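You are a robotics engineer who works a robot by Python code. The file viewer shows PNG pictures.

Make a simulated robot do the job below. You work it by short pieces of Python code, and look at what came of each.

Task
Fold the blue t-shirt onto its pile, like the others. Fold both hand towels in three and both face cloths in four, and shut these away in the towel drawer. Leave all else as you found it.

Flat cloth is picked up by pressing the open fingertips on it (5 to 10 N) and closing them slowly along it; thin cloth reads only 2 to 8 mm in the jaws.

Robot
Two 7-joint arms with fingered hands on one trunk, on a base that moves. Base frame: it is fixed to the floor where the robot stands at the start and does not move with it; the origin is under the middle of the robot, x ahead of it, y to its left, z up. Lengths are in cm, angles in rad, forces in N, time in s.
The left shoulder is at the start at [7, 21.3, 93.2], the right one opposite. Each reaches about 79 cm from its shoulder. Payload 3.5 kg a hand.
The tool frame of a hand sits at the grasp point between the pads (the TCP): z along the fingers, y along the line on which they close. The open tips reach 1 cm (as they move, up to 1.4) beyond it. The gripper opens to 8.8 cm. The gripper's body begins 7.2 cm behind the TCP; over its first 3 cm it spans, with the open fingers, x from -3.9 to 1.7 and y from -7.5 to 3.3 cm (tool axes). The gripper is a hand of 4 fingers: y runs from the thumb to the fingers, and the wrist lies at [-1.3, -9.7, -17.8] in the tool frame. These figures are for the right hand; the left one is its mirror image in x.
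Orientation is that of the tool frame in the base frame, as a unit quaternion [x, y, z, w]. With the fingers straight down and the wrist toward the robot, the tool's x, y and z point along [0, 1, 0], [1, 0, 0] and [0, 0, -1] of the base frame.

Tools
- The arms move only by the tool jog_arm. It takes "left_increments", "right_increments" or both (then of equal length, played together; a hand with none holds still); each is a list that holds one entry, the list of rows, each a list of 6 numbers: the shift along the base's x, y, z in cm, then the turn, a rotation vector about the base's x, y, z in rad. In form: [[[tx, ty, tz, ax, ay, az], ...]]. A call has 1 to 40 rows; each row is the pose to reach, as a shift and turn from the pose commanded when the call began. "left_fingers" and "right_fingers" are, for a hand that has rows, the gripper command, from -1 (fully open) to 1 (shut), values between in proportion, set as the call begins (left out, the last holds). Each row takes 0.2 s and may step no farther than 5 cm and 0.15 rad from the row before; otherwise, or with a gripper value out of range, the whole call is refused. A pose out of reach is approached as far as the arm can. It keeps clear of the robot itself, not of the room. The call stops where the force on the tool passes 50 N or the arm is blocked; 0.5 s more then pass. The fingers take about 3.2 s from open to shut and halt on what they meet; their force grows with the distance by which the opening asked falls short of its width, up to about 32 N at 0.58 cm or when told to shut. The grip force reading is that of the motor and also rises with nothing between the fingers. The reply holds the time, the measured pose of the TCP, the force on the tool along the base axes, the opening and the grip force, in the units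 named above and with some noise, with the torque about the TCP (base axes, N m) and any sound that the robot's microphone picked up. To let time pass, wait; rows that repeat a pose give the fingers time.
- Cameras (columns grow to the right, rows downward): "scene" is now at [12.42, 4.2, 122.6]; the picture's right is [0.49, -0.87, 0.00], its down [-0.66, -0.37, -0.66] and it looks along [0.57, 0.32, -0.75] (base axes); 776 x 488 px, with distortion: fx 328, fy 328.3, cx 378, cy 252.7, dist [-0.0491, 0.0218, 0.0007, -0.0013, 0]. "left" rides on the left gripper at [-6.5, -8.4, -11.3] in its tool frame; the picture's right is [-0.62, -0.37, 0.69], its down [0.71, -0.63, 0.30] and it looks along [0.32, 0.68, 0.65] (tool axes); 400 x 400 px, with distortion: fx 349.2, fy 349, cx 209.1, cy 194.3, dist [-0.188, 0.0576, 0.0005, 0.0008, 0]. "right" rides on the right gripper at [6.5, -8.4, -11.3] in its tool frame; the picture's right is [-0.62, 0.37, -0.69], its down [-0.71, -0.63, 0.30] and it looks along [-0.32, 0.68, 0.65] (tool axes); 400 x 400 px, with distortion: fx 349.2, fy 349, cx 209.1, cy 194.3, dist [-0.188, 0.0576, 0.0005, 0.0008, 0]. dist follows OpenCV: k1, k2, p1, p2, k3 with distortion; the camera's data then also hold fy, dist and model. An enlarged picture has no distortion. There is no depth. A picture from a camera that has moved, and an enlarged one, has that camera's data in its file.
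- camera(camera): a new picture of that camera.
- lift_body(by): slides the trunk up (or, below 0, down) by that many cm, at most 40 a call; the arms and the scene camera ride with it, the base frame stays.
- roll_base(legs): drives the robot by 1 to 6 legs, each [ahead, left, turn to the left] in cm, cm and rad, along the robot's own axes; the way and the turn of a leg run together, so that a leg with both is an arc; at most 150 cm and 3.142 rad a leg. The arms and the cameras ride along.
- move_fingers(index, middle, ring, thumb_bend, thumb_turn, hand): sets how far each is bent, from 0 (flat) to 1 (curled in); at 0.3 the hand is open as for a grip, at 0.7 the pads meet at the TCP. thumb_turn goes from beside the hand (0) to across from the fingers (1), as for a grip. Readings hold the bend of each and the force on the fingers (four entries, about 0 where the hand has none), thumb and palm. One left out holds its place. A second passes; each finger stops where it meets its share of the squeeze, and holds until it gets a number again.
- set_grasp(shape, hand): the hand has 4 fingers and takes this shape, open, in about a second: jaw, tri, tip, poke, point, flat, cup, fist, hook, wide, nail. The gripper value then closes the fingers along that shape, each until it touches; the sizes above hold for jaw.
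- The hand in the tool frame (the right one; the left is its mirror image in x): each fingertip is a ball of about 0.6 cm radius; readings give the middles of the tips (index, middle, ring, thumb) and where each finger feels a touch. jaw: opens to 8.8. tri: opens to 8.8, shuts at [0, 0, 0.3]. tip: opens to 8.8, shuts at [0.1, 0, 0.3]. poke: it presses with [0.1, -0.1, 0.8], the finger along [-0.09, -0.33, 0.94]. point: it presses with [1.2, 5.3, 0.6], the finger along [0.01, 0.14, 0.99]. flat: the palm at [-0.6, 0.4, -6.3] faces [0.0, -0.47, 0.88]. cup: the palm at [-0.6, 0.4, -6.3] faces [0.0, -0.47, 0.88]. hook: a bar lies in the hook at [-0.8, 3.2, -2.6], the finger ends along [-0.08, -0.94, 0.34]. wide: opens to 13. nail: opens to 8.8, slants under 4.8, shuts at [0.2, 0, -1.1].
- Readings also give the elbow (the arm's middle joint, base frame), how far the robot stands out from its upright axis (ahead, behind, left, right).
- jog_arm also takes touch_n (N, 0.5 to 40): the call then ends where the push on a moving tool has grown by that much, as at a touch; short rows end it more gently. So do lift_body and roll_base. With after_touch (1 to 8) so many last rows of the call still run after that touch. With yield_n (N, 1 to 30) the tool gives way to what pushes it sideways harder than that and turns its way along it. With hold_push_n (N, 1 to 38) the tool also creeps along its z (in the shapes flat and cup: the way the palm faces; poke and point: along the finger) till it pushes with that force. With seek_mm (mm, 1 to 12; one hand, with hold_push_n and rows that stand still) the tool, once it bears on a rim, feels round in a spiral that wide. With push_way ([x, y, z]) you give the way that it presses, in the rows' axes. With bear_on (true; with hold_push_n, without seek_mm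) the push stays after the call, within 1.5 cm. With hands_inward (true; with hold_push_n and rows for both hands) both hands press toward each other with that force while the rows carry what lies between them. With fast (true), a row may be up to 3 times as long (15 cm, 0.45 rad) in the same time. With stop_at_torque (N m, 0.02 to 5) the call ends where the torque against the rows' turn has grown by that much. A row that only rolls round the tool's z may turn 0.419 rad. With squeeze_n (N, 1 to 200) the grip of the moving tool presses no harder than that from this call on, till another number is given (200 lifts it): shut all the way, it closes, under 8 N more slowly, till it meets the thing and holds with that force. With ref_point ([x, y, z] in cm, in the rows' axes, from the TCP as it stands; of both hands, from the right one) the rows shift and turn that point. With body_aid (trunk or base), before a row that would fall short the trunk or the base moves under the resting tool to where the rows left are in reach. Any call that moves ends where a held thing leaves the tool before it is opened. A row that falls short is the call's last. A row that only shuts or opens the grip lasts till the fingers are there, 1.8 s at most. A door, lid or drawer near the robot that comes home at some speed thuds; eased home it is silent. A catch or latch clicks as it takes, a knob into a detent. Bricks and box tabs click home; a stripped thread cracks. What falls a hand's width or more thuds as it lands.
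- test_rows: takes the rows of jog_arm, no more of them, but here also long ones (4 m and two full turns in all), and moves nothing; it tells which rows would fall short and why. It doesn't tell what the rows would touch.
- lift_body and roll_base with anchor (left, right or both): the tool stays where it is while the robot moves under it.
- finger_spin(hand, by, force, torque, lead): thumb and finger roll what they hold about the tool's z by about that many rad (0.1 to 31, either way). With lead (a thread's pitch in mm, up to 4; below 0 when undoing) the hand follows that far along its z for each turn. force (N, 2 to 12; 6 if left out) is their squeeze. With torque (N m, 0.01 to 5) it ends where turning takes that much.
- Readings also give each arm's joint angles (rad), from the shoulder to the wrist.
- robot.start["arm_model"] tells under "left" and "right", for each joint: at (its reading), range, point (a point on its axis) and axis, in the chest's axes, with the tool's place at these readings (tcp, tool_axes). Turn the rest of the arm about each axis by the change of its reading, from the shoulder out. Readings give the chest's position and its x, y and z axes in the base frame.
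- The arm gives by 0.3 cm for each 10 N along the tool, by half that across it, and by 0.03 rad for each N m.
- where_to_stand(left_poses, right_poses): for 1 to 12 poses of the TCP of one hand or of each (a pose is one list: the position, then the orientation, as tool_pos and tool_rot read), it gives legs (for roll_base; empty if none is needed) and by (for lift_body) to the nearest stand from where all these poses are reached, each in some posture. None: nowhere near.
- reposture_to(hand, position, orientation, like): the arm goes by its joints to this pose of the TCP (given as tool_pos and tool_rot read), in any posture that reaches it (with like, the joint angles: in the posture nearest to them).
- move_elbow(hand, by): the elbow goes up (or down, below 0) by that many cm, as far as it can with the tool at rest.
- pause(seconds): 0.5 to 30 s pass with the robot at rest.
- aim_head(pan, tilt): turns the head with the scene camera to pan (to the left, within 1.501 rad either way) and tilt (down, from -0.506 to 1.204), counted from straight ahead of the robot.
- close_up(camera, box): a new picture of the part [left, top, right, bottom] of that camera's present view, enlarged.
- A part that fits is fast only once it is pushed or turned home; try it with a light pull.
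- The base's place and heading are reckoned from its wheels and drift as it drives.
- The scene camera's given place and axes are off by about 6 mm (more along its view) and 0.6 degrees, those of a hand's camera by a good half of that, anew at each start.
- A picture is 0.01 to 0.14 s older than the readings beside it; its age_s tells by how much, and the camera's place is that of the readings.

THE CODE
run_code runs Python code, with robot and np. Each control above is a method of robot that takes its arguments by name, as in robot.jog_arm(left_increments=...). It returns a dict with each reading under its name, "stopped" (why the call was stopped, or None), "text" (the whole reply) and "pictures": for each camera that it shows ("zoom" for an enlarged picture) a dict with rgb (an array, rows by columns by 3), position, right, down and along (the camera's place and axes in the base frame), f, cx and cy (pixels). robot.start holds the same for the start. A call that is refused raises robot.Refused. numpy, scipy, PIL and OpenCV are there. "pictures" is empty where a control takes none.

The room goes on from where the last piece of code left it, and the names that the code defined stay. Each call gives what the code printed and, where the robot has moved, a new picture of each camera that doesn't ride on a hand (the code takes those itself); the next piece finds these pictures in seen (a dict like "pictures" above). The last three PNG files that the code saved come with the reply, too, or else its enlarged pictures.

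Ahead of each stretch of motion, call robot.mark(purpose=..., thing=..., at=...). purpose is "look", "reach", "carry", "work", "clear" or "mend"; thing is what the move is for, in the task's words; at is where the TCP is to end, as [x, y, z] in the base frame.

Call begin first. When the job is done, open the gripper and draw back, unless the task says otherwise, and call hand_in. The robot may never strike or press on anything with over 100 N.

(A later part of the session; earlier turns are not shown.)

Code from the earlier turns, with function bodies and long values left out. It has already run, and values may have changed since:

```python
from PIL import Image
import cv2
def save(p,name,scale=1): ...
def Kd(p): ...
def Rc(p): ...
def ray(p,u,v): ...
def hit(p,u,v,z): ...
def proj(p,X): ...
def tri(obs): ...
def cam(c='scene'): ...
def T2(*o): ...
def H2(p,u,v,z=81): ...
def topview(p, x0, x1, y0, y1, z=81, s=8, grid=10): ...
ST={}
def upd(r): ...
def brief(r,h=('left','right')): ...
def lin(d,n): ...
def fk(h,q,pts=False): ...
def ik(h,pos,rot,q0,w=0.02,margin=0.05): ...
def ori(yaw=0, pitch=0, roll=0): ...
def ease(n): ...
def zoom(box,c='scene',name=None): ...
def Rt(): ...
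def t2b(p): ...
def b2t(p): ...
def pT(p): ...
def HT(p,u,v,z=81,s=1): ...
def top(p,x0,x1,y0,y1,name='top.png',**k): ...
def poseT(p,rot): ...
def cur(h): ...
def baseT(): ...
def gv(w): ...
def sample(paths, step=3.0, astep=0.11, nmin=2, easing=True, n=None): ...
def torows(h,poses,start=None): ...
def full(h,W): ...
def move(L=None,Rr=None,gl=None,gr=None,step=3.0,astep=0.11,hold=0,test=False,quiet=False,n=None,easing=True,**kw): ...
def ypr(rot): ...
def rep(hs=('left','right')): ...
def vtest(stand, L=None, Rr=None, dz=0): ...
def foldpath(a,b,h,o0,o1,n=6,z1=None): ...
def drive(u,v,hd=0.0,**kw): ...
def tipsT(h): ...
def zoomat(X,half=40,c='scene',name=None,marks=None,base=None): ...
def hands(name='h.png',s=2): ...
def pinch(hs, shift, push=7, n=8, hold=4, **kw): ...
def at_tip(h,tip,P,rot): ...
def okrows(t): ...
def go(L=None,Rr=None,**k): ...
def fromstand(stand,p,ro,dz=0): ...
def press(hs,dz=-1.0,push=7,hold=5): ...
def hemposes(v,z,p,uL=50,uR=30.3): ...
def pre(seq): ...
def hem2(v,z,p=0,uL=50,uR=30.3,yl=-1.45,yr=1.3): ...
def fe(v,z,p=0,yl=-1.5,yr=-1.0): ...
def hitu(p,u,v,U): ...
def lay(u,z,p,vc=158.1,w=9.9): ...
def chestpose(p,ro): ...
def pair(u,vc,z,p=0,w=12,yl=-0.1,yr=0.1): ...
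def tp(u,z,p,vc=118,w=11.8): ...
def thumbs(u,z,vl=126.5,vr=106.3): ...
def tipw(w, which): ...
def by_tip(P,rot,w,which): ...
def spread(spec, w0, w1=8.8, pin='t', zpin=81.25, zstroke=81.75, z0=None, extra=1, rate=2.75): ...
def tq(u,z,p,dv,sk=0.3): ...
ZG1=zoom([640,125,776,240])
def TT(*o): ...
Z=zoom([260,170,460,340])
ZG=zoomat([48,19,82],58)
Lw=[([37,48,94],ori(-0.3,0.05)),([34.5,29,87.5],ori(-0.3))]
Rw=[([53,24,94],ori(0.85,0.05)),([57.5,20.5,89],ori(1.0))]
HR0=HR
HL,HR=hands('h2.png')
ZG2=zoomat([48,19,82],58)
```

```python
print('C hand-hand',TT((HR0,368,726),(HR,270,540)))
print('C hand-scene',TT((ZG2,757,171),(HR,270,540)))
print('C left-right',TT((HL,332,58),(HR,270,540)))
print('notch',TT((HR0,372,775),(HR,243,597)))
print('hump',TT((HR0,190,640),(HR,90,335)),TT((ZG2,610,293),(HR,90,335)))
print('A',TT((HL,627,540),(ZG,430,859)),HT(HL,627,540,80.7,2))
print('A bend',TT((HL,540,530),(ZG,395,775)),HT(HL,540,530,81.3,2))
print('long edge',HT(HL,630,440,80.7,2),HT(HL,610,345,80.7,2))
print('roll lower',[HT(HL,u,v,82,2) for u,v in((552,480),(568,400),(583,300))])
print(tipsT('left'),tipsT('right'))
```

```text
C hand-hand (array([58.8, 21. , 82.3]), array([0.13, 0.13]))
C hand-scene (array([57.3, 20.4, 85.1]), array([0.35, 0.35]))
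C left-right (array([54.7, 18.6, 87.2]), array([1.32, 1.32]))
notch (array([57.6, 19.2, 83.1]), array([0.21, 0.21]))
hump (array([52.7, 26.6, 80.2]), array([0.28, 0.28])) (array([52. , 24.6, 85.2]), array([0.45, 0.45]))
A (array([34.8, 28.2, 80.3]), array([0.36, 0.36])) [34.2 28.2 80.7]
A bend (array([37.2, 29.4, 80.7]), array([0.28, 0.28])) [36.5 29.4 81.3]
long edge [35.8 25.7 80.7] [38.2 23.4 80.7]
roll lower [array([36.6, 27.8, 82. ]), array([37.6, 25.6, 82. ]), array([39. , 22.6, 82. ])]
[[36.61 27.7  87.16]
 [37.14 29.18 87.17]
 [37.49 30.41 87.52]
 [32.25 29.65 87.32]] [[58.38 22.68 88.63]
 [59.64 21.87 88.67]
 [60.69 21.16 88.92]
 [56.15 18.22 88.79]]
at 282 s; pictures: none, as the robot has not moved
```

```python
print([HT(ZG1,u,v,82,2) for u,v in((645,340),(700,280),(790,212),(860,185))])
r=go(None,[([57.2,20.7,87],ori(1.45)),([57.0,20.7,84.6],ori(1.75))],gr=gv(4.4),step=1.6,astep=0.1)
HR1=HR
HL,HR=hands('h2.png'); ZG3=zoomat([56,20,83],25); save(ZG3,'z1.png',1.5); print(tipsT('right'))
```

```text
[array([55.2, 24. , 82. ]), array([57.4, 21. , 82. ]), array([60. , 16.4, 82. ]), array([60.9, 13.4, 82. ])]
NOT MOVED 10 rows: ['right hand would fall short: row 8, 9, 10 (row 8: the arm is stretched; short by 0.9 cm and 0.105 rad; the last pose is in reach with the trunk moved by -10.0 cm; with body_aid the robot looks for a place from which the rows are in reach)']

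Traceback (most recent call last):
  File "code96", line 3, in <module>
    r=go(None,[([57.2,20.7,87],ori(1.45)),([57.0,20.7,84.6],ori(1.75))],gr=gv(4.4),step=1.6,astep=0.1)
  File "code28", line 8, in go
    if not okrows(t): print('NOT MOVED',buf.getvalue()); raise RuntimeError('rows short')
                                                         ^^^^^^^^^^^^^^^^^^^^^^^^^^^^^^^^
RuntimeError: rows short
at 282 s; pictures: scene
```

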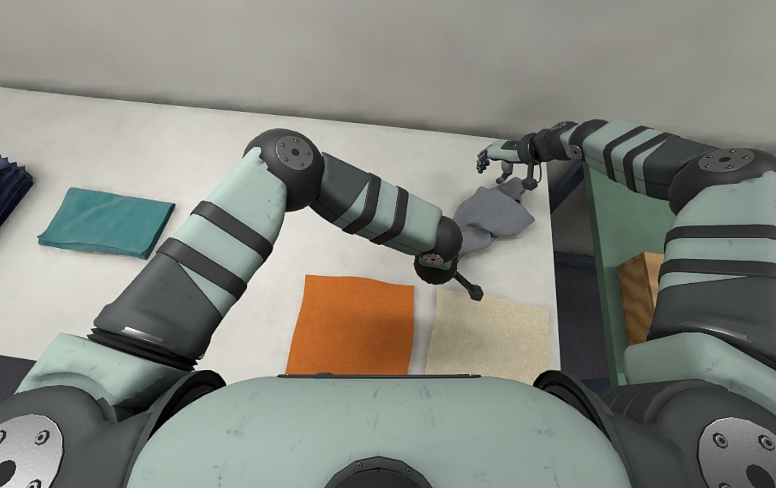

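```python
import inspect
rep()
p=cam('scene'); save(p,'s.png',1.5)
HL,HR=hands('h.png')
```

```text
t 281.7 stopped: None baseT [-6.91 37.49  0.15] chest z 127.25
   left [34.5 29.  87.5] ypr [-0.3 -0.  -0. ] F [-0.1, -0.1, -0.1] gap 3.62 grip 0.0 ff [0.0, 0.1, 0.0, 0.0, 0.1, 0.0] q [1.52, -0.28, 1.01, 1.56, 0.89, 0.68, -0.23]
   right [57.5 20.4 89. ] ypr [1. 0. 0.] F [0.1, 0.3, 0.4] gap 3.62 grip 0.1 ff [0.0, 0.0, 0.0, 0.0, 0.0, 0.0] q [1.54, 0.66, 0.85, 1.05, 0.2, -0.44, -1.63]
at 282 s; pictures: s.png, h.png
```

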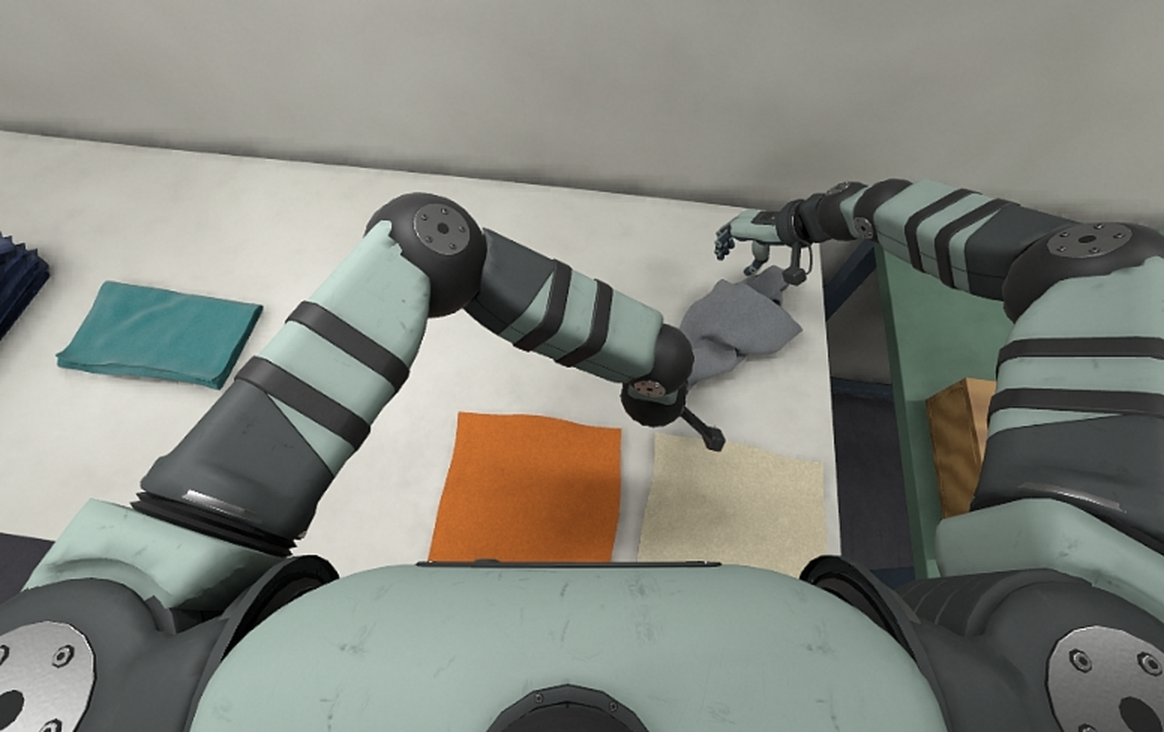

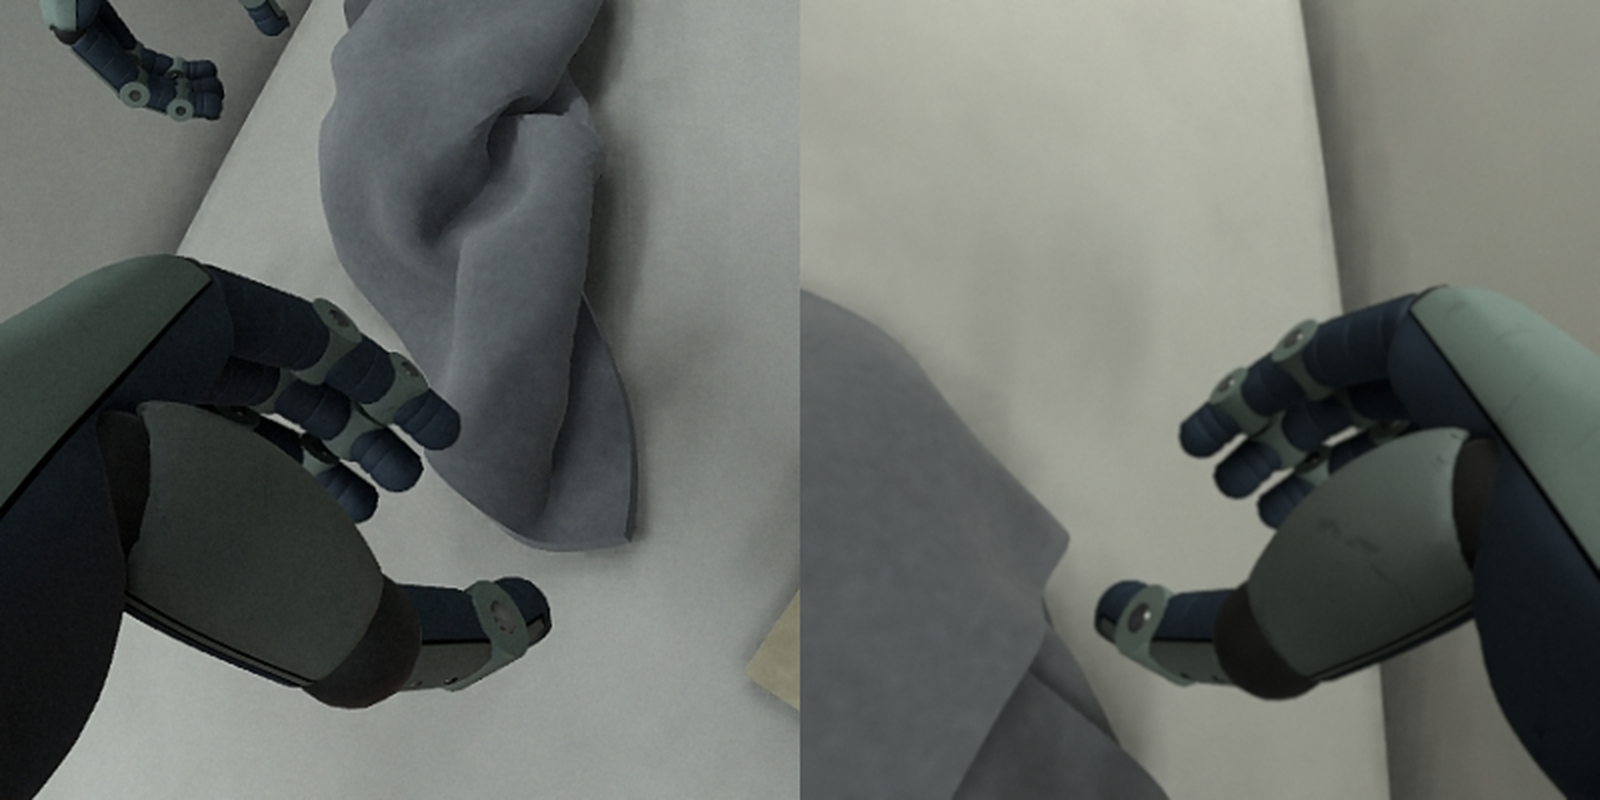

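```python
z=zoom([435,150,555,275],'scene','z.png')
for yaw in (1.0,1.3,1.5,1.75):
    for dz in (0,-5,-10):
        print(yaw,dz,vtest(tuple(baseT()),Rr=[([57.3,20.7,83.5],ori(yaw))],dz=dz)[:2])
print(tipsT('right').round(1)); print(tipsT('left').round(1))
zr=zoom([0,150,250,400],'right','zr.png')
```

```text
1.0 0 ['every row is in reach']
1.0 -5 ['every row is in reach']
1.0 -10 ['every row is in reach']
1.3 0 ['every row is in reach']
1.3 -5 ['every row is in reach']
1.3 -10 ['every row is in reach']
1.5 0 ['right hand would fall short: row 1 (row 1: the arm is stretched; short by 1.0 cm and 0.087 rad; the last pose is in reach with the trunk moved by -5.0 cm; with body_aid the robot looks for a place from which the rows are in reach)']
1.5 -5 ['every row is in reach']
1.5 -10 ['every row is in reach']
1.75 0 ['right hand would fall short: row 1 (row 1: the arm is stretched; short by 2.2 cm and 0.297 rad; the last pose is in reach with the trunk moved by -10.0 cm; with body_aid the robot looks for a place from which the rows are in reach']
1.75 -5 ['right hand would fall short: row 1 (row 1: the arm is stretched; short by 0.2 cm and 0.157 rad; the last pose is in reach with the trunk moved by -5.0 cm; with body_aid the robot looks for a place from which the rows are in reach)']
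1.75 -10 ['every row is in reach']
[[58.4 22.7 88.6]
 [59.6 21.9 88.7]
 [60.7 21.2 88.9]
 [56.1 18.2 88.8]]
[[36.6 27.7 87.2]
 [37.1 29.2 87.2]
 [37.5 30.4 87.5]
 [32.2 29.6 87.3]]
at 282 s; pictures: scene, z.png, zr.png
```

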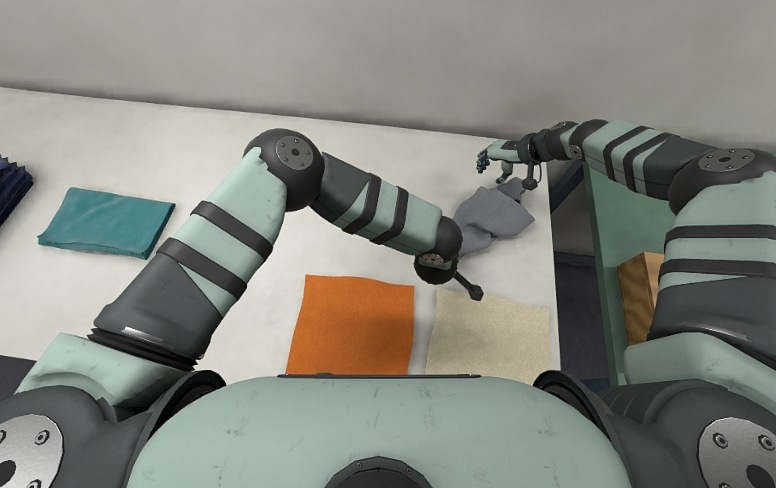

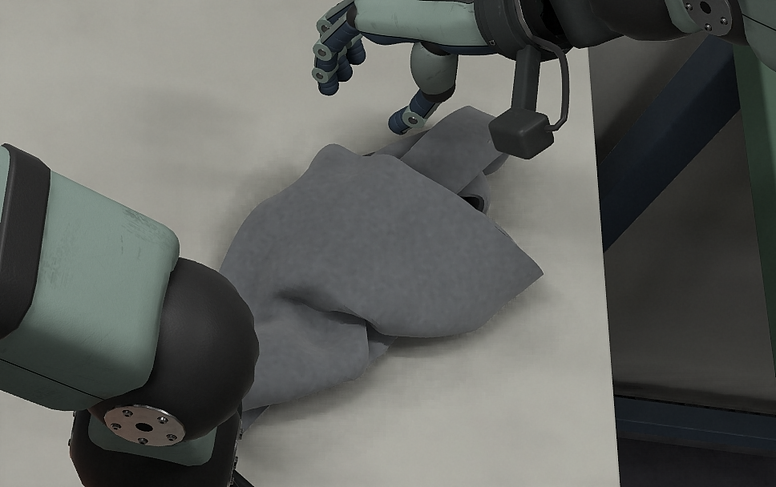

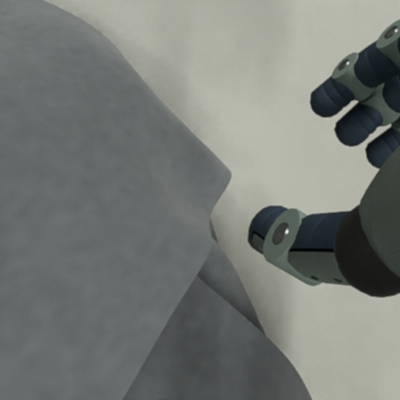

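```python
z1=zoom([490,185,545,245],'scene','z1.png')
z2=zoom([450,205,520,260],'scene','z2.png')
zl=zoom([130,0,340,210],'left','zl.png')
import os,glob
print(sorted(glob.glob('*.png'),key=os.path.getmtime)[-20:])
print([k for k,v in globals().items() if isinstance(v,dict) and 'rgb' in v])
```

```text
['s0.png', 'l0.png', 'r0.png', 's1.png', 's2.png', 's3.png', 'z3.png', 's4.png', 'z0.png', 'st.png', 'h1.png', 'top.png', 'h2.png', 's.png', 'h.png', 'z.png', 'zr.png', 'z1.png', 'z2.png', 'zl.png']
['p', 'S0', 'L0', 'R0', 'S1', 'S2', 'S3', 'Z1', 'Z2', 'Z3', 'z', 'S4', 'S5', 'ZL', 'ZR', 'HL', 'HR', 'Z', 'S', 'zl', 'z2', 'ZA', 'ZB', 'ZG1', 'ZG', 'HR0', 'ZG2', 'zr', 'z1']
at 282 s; pictures: z1.png, z2.png, zl.png
```

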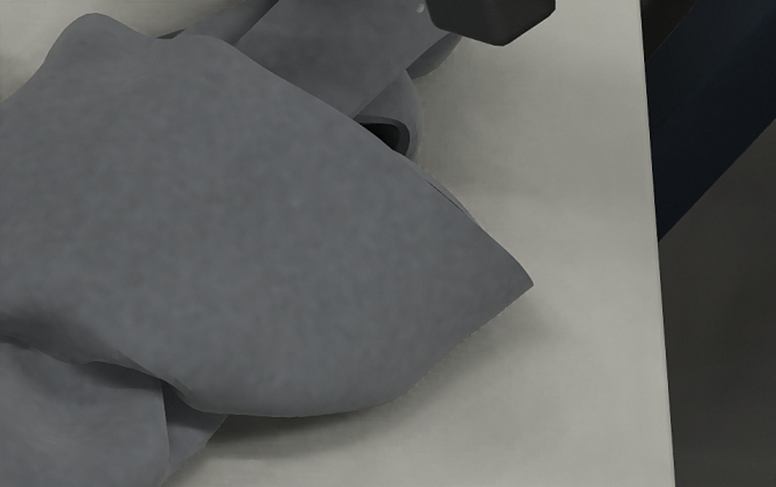

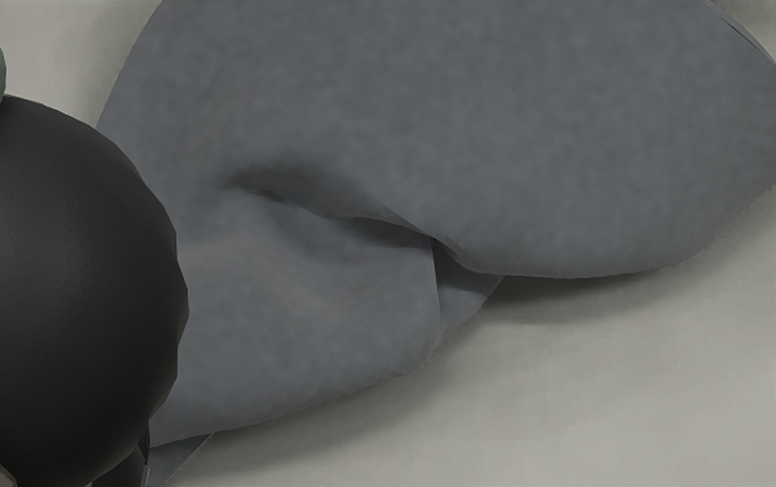

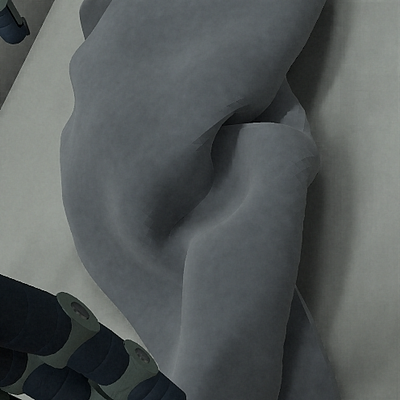

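```python
for yaw in (1.55,1.65,1.75):
    for roll in (0.2,0.3,0.4,-0.3):
        ro=ori(yaw,0,roll)
        print(yaw,roll,ro[:,2].round(2),vtest(tuple(baseT()),Rr=[([57.3,20.7,83.5],ro)])[0][:110])
# mark planned tips in the right-hand camera
def marks(p,X,name,s=2):
    im=cv2.resize(np.ascontiguousarray(p['rgb']),None,fx=s,fy=s,interpolation=cv2.INTER_CUBIC)
    for i,m in enumerate(proj(pT(p),np.array(X,float))):
        cv2.drawMarker(im,(int(m[0]*s),int(m[1]*s)),(255,0,0),cv2.MARKER_CROSS,11,1); cv2.putText(im,str(i),(int(m[0]*s)+5,int(m[1]*s)-5),0,0.45,(255,255,0),1)
    Image.fromarray(im).save(name)
marks(HR,[[58.7,21,82.7],[55.2,24,82],[57.4,21,82],[60,16.4,82],[56.3,17.2,85.8]],'m.png')
marks(HL,[[58.7,21,82.7],[55.2,24,82],[57.4,21,82],[60,16.4,82],[56.3,17.2,85.8],[34.3,28.2,80.6]],'m2.png')
marks(HR0,[[58.7,21,82.7],[55.2,24,82],[57.4,21,82],[60,16.4,82],[56.3,17.2,85.8],[34.3,28.2,80.6]],'m3.png')
```

```text
1.55 0.2 [-0.2   0.   -0.98] right hand would fall short: row 1 (row 1: the arm is stretched; short by 2.7 cm and 0.279 rad; the last pose 
1.55 0.3 [-0.3   0.01 -0.96] right hand would fall short: row 1 (row 1: the arm is stretched; short by 3.1 cm and 0.349 rad; no clear postu
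1.55 0.4 [-0.39  0.01 -0.92] right hand would fall short: row 1 (row 1: the arm is stretched; short by 3.4 cm and 0.419 rad; no clear postu
1.55 -0.3 [ 0.3  -0.01 -0.96] every row is in reach
1.65 0.2 [-0.2  -0.02 -0.98] right hand would fall short: row 1 (row 1: the arm is stretched; short by 2.9 cm and 0.367 rad; no clear postu
1.65 0.3 [-0.29 -0.02 -0.96] right hand would fall short: row 1 (row 1: the arm is stretched; short by 3.3 cm and 0.419 rad; no clear postu
1.65 0.4 [-0.39 -0.03 -0.92] right hand would fall short: row 1 (row 1: the arm is stretched; short by 3.5 cm and 0.489 rad; no clear postu
1.65 -0.3 [ 0.29  0.02 -0.96] every row is in reach
1.75 0.2 [-0.2  -0.04 -0.98] right hand would fall short: row 1 (row 1: the arm is stretched; short by 3.1 cm and 0.436 rad; no clear postu
1.75 0.3 [-0.29 -0.05 -0.96] right hand would fall short: row 1 (row 1: the arm is stretched; short by 3.4 cm and 0.489 rad; no clear postu
1.75 0.4 [-0.38 -0.07 -0.92] right hand would fall short: row 1 (row 1: the arm is stretched; short by 3.6 cm and 0.559 rad; no clear postu
1.75 -0.3 [ 0.29  0.05 -0.96] every row is in reach
at 282 s; pictures: scene, m.png, m2.png, m3.png
```

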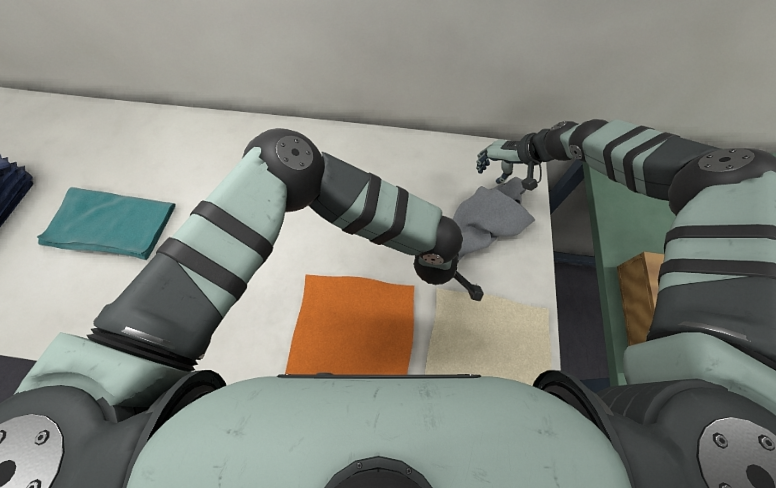

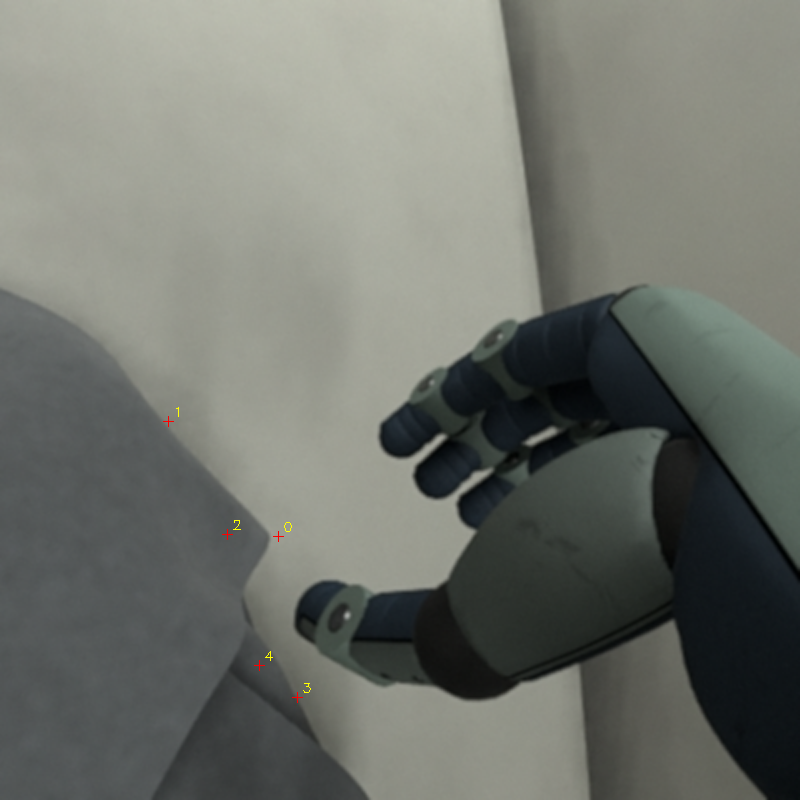

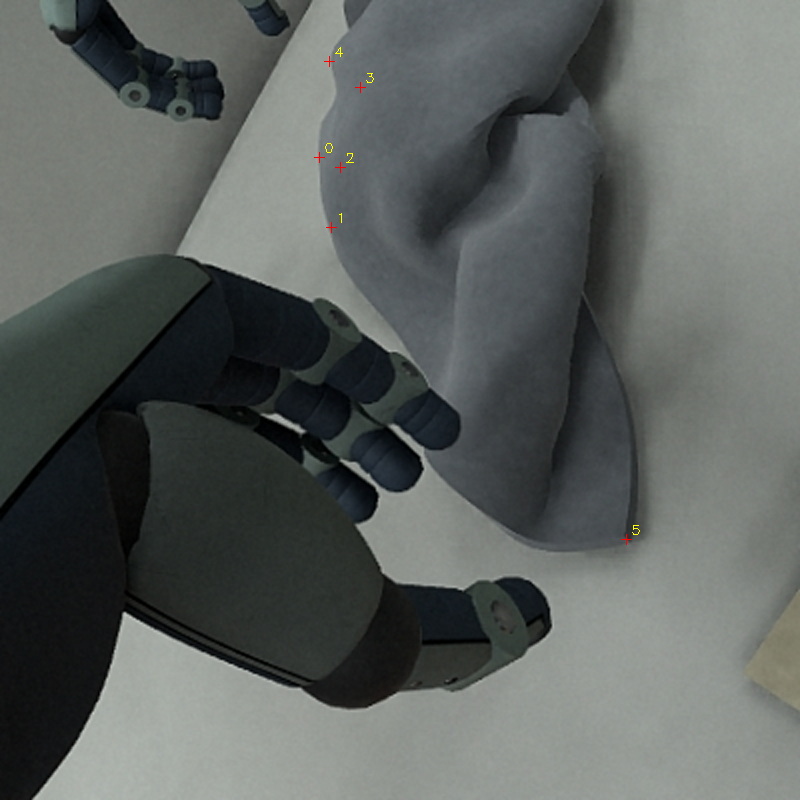

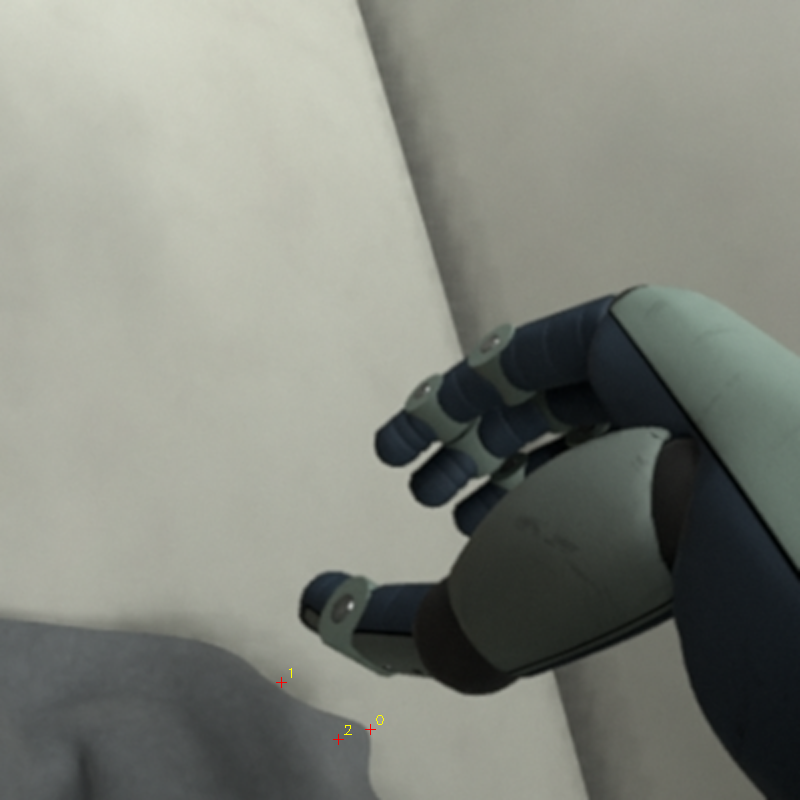

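```python
ro=ori(1.72,0,-0.28)
robot.mark(purpose='reach',thing='grey hand towel, corner',at=list(t2b([57.0,20.9,83.4])))
r=go(Rr=[([57.0,20.9,87.0],ro),([57.0,20.9,83.4],ro)],gr=gv(4.4),step=1.6,astep=0.1)
print(tipsT('right').round(1))
HL,HR=hands('h.png')
z=zoom([470,160,530,215],'scene','z.png')
```

```text
t 285.1 stopped: None baseT [-6.91 37.49  0.15] chest z 127.25
   right [57.  21.  83.5] ypr [ 1.73 -0.   -0.28] F [0.2, 0.1, 0.3] gap 4.22 grip 0.1 ff [0.0, 0.0, 0.1, 0.1, 0.0, 0.0] q [1.33, 0.48, 0.7, 0.66, -0.16, -0.83, -2.14]
[[56.1 23.7 83.1]
 [57.6 24.  83.4]
 [58.7 24.1 84.1]
 [57.5 18.3 83.3]]
at 285 s; pictures: scene, h.png, z.png
```

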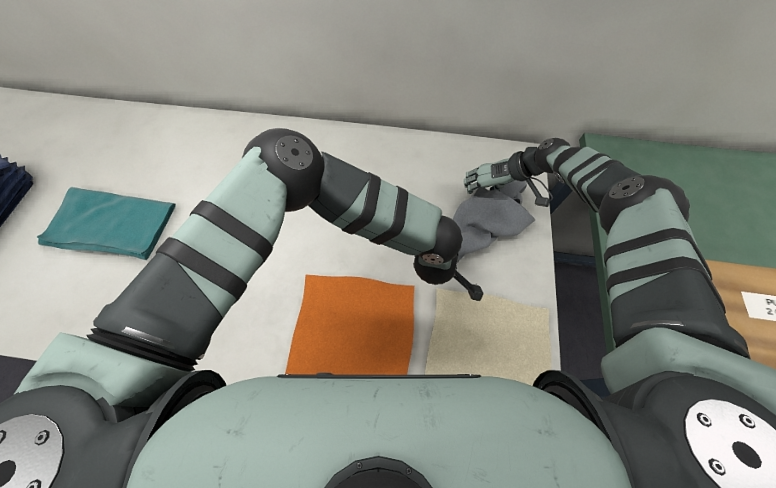

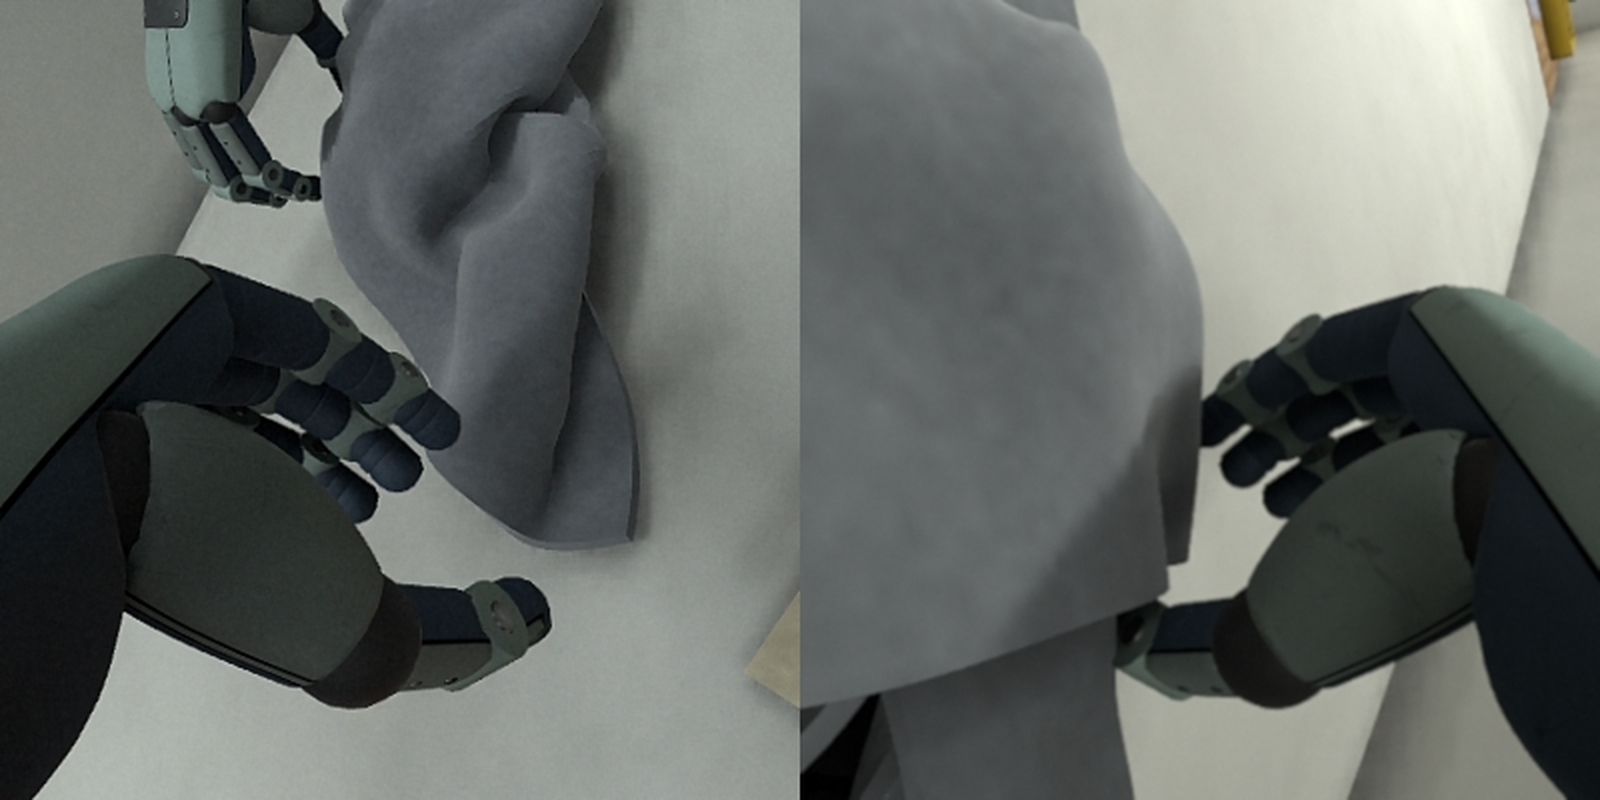

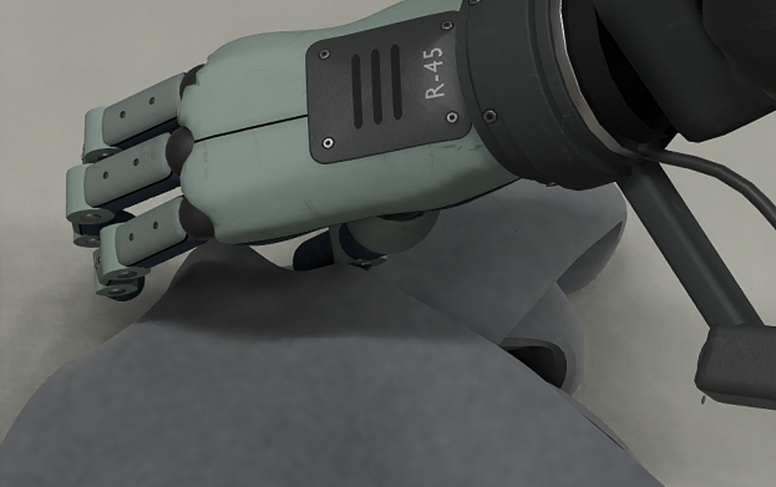

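```python
print(TT((HR,387,560),(zr,462,350),(HR0,370,727)))
print(TT((HR,366,592),(zr,420,430)))
print(TT((HR,366,592),(z,2*385,2*270)))
zr2=zoom([140,180,290,330],'right','zr.png')
zl2=zoom([100,10,220,130],'left','zl.png')
```

```text
(array([58.4, 21. , 82.8]), array([0.08, 0.14, 0.17]))
(array([57.1, 19.1, 83.8]), array([0.19, 0.19]))
(array([55.2, 16.5, 86.9]), array([0.58, 0.58]))
at 285 s; pictures: zr.png, zl.png
```

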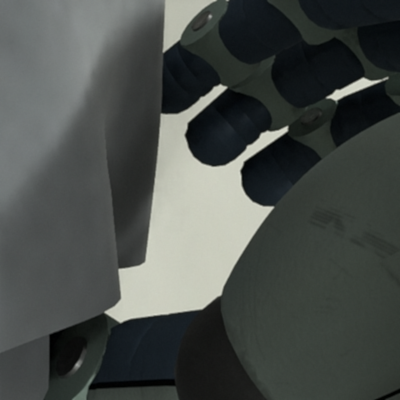

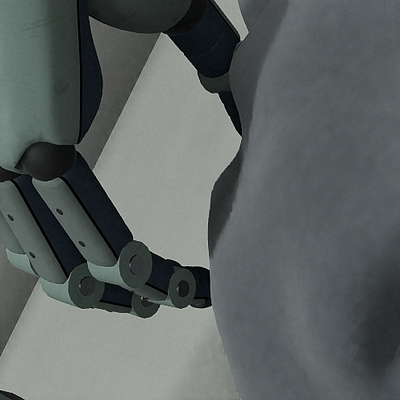

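```python
robot.mark(purpose='reach',thing='grey hand towel, corner',at=list(t2b([56.0,20.8,83.3])))
ro=cur('right')[1]
r=move(Rr=[([55.9,20.8,83.3],ro)],gr=1,n=2,hold=10,squeeze_n=18)
print(ST['right_fingertips'])
HL,HR=hands('h.png')
z=zoom([470,160,530,215],'scene','z.png')
```

```text
t 287.6 stopped: None baseT [-6.91 37.49  0.15] chest z 127.25
   right [55.8 20.7 83.3] ypr [ 1.73 -0.   -0.28] F [0.2, 0.2, 0.1] gap 0.0 grip 17.4 ff [0.0, 0.0, 0.0, 0.0, 0.0, 0.0] q [1.37, 0.52, 0.66, 0.78, -0.17, -0.77, -2.15]
  >> left_mean force: [-0.01, -0.03, -0.05]
  >> right_mean force: [0.29, 0.22, 0.14]
[[0.42, 0.19, 0.31], [-1.02, 0.17, 0.49], [-2.32, -0.01, 0.12], [-0.07, -0.99, 0.28]]
at 288 s; pictures: scene, h.png, z.png
```

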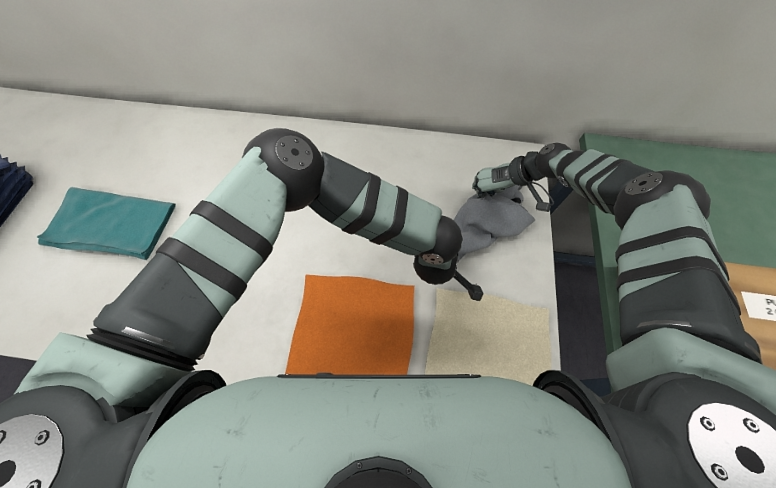

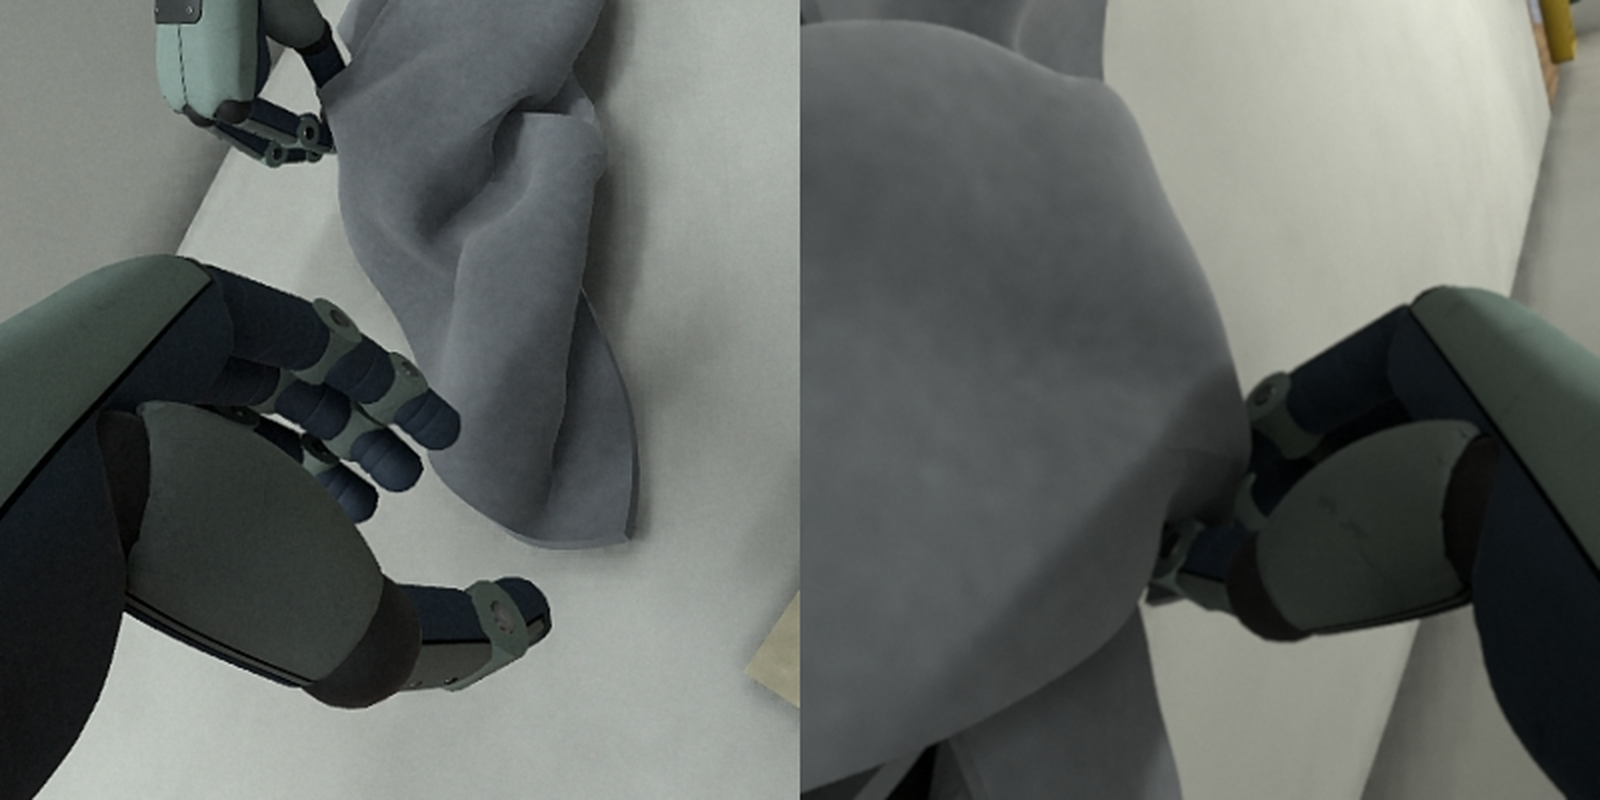

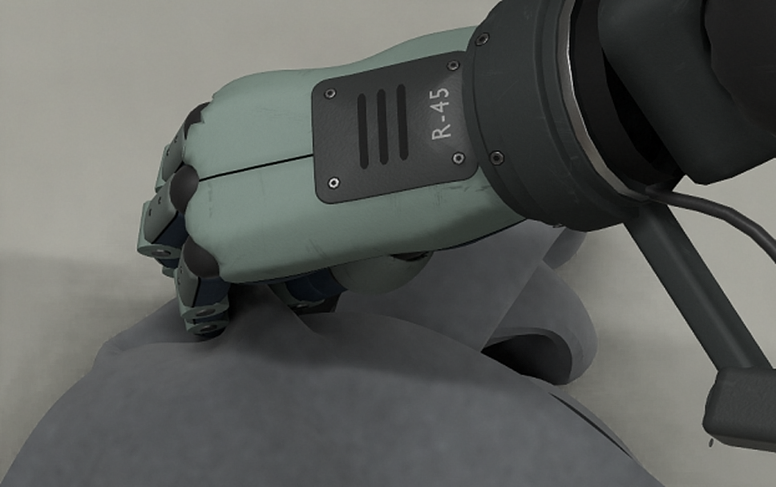

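```python
robot.mark(purpose='work',thing='grey hand towel',at=list(t2b([55.5,21.5,91])))
r=go(Rr=[([55.5,21.5,91],ori(1.45,0,-0.15))],step=2.0)
print(ST['right_fingertips'])
HL,HR=hands('h.png')
z=zoom([440,140,550,260],'scene','z.png')
```

```text
t 289.9 stopped: None baseT [-6.91 37.49  0.15] chest z 127.35
   right [55.6 21.5 91. ] ypr [ 1.45  0.   -0.15] F [0.2, 0.1, -0.1] gap 0.0 grip 17.4 ff [0.0, 0.1, 0.1, 0.1, 0.1, 0.0] q [1.65, 0.65, 0.72, 1.14, 0.12, -0.59, -1.98]
[[0.63, 0.3, 0.41], [-0.9, 0.09, 0.49], [-2.32, -0.01, 0.12], [-0.05, -0.92, 0.33]]
at 290 s; pictures: scene, h.png, z.png
```

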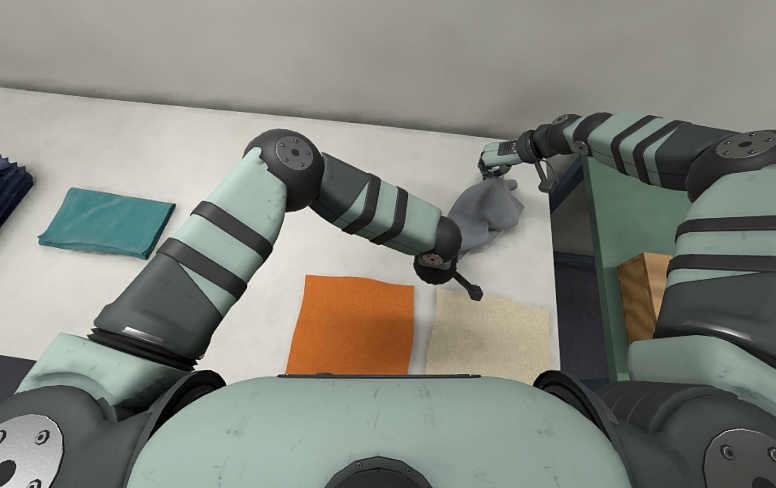

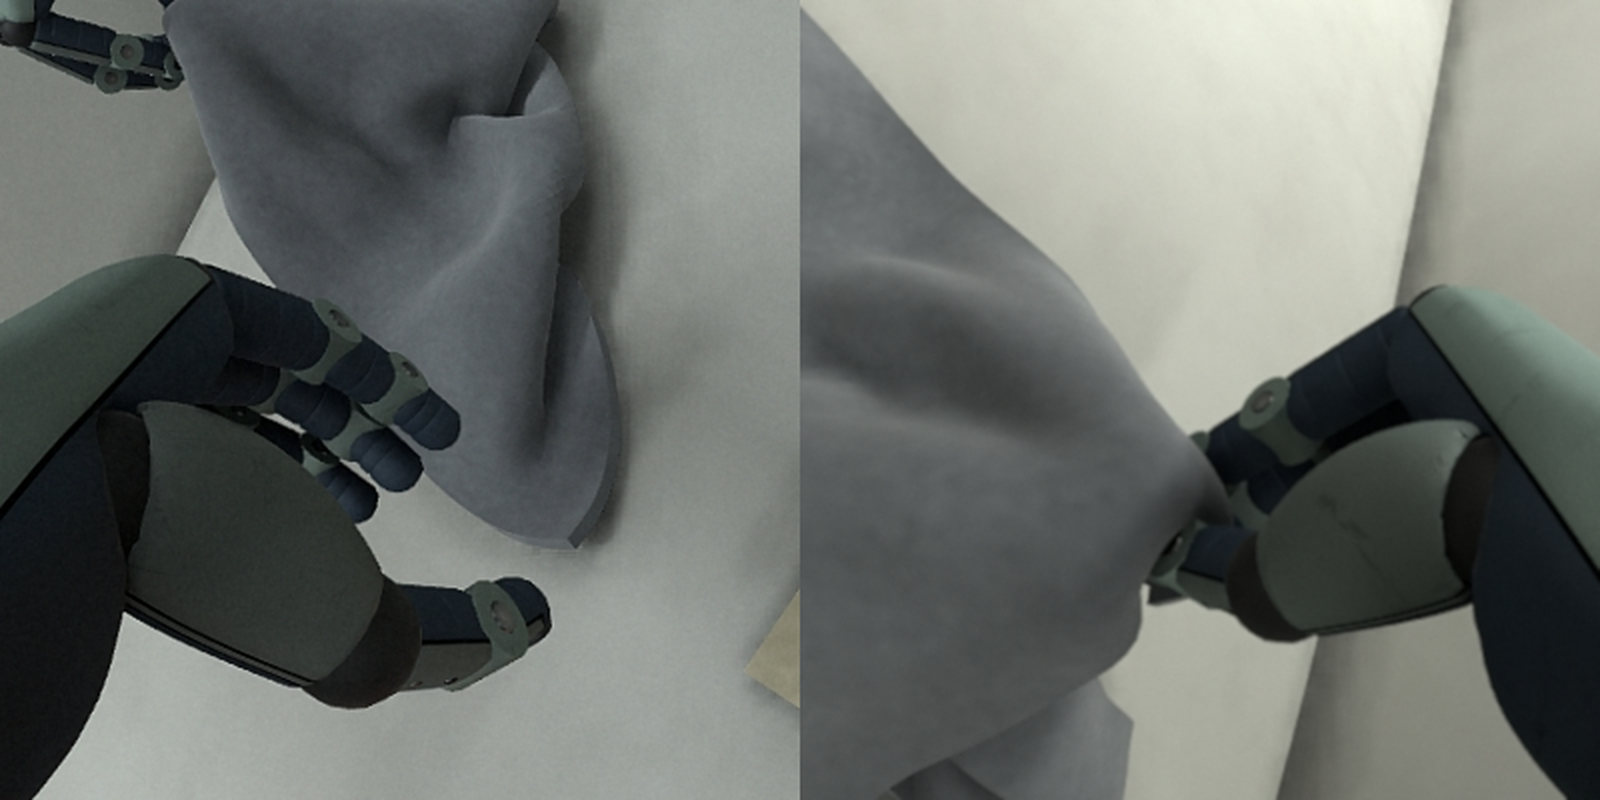

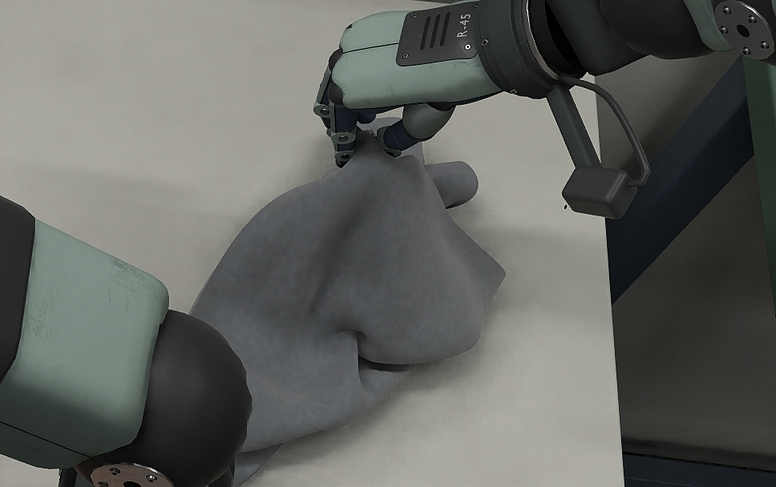

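```python
zl=zoom([200,120,360,280+20],'left','zl.png')
for zz in (80.3,81,82): print(zz,[HT(HL,x,y,zz,2).tolist() for x,y in [(578,547),(610,490),(620,420),(590,300),(520,535),(450,490),(545,440)]])
zs=zoom([425,235,485,290],'scene','z.png')
print(ST['left_fingertips'])
```

```text
80.3 [[35.7, 29.3, 80.3], [35.8, 27.3, 80.3], [36.7, 25.3, 80.3], [40.1, 22.3, 80.3], [37.8, 30.2, 80.3], [41.4, 30.6, 80.3], [38.9, 27.1, 80.3]]
81 [[35.3, 29.2, 81.0], [35.3, 27.2, 81.0], [36.3, 25.3, 81.0], [39.6, 22.4, 81.0], [37.3, 30.0, 81.0], [40.8, 30.4, 81.0], [38.3, 27.1, 81.0]]
82 [[34.7, 28.9, 82.0], [34.7, 27.1, 82.0], [35.6, 25.3, 82.0], [38.7, 22.6, 82.0], [36.6, 29.7, 82.0], [39.9, 30.1, 82.0], [37.5, 27.0, 82.0]]
[[-0.58, 2.37, 0.34], [0.99, 2.43, 0.33], [2.27, 2.4, -0.02], [-0.02, -2.38, 0.2]]
at 290 s; pictures: zl.png, z.png
```

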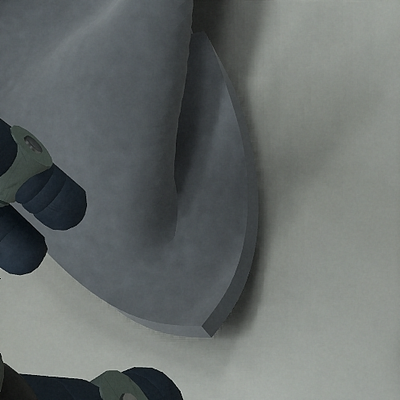

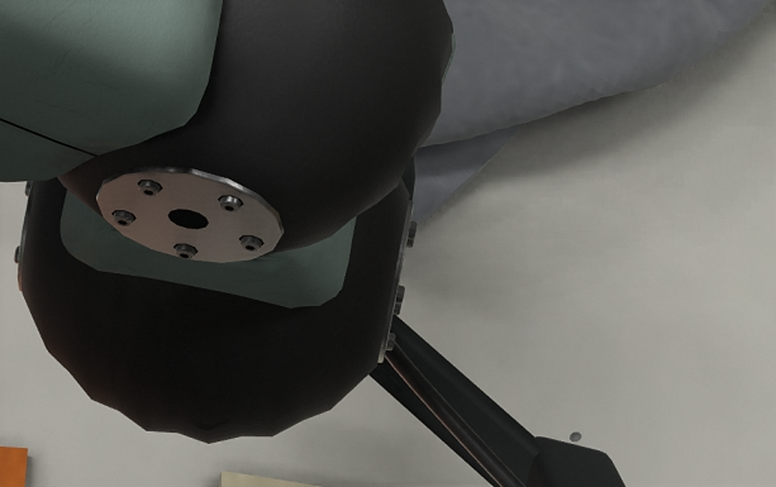

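```python
HLa=HL
robot.mark(purpose='reach',thing='grey hand towel, second corner',at=list(t2b([35.7,28.4,82.2])))
r=go(L=[([35.5,28.5,85.0],ori(-0.42,0.05)),([35.6,28.4,82.6],ori(-0.45,0.05))],step=1.6)
print(tipsT('left').round(1))
HL,HR=hands('h.png')
zl=zoom([130,130,330,330],'left','zl.png')
```

```text
t 291.2 stopped: None baseT [-6.91 37.49  0.15] chest z 127.27
   left [35.6 28.4 82.6] ypr [-0.44  0.05 -0.  ] F [-0.3, -0.1, 0.0] gap 3.62 grip 0.0 ff [0.1, 0.1, 0.0, 0.1, 0.1, 0.0] q [1.38, -0.23, 0.9, 1.45, 0.53, 0.72, -0.63]
[[37.5 26.9 82.4]
 [38.3 28.3 82.4]
 [38.8 29.4 82.7]
 [33.5 29.4 82.3]]
at 291 s; pictures: scene, h.png, zl.png
```

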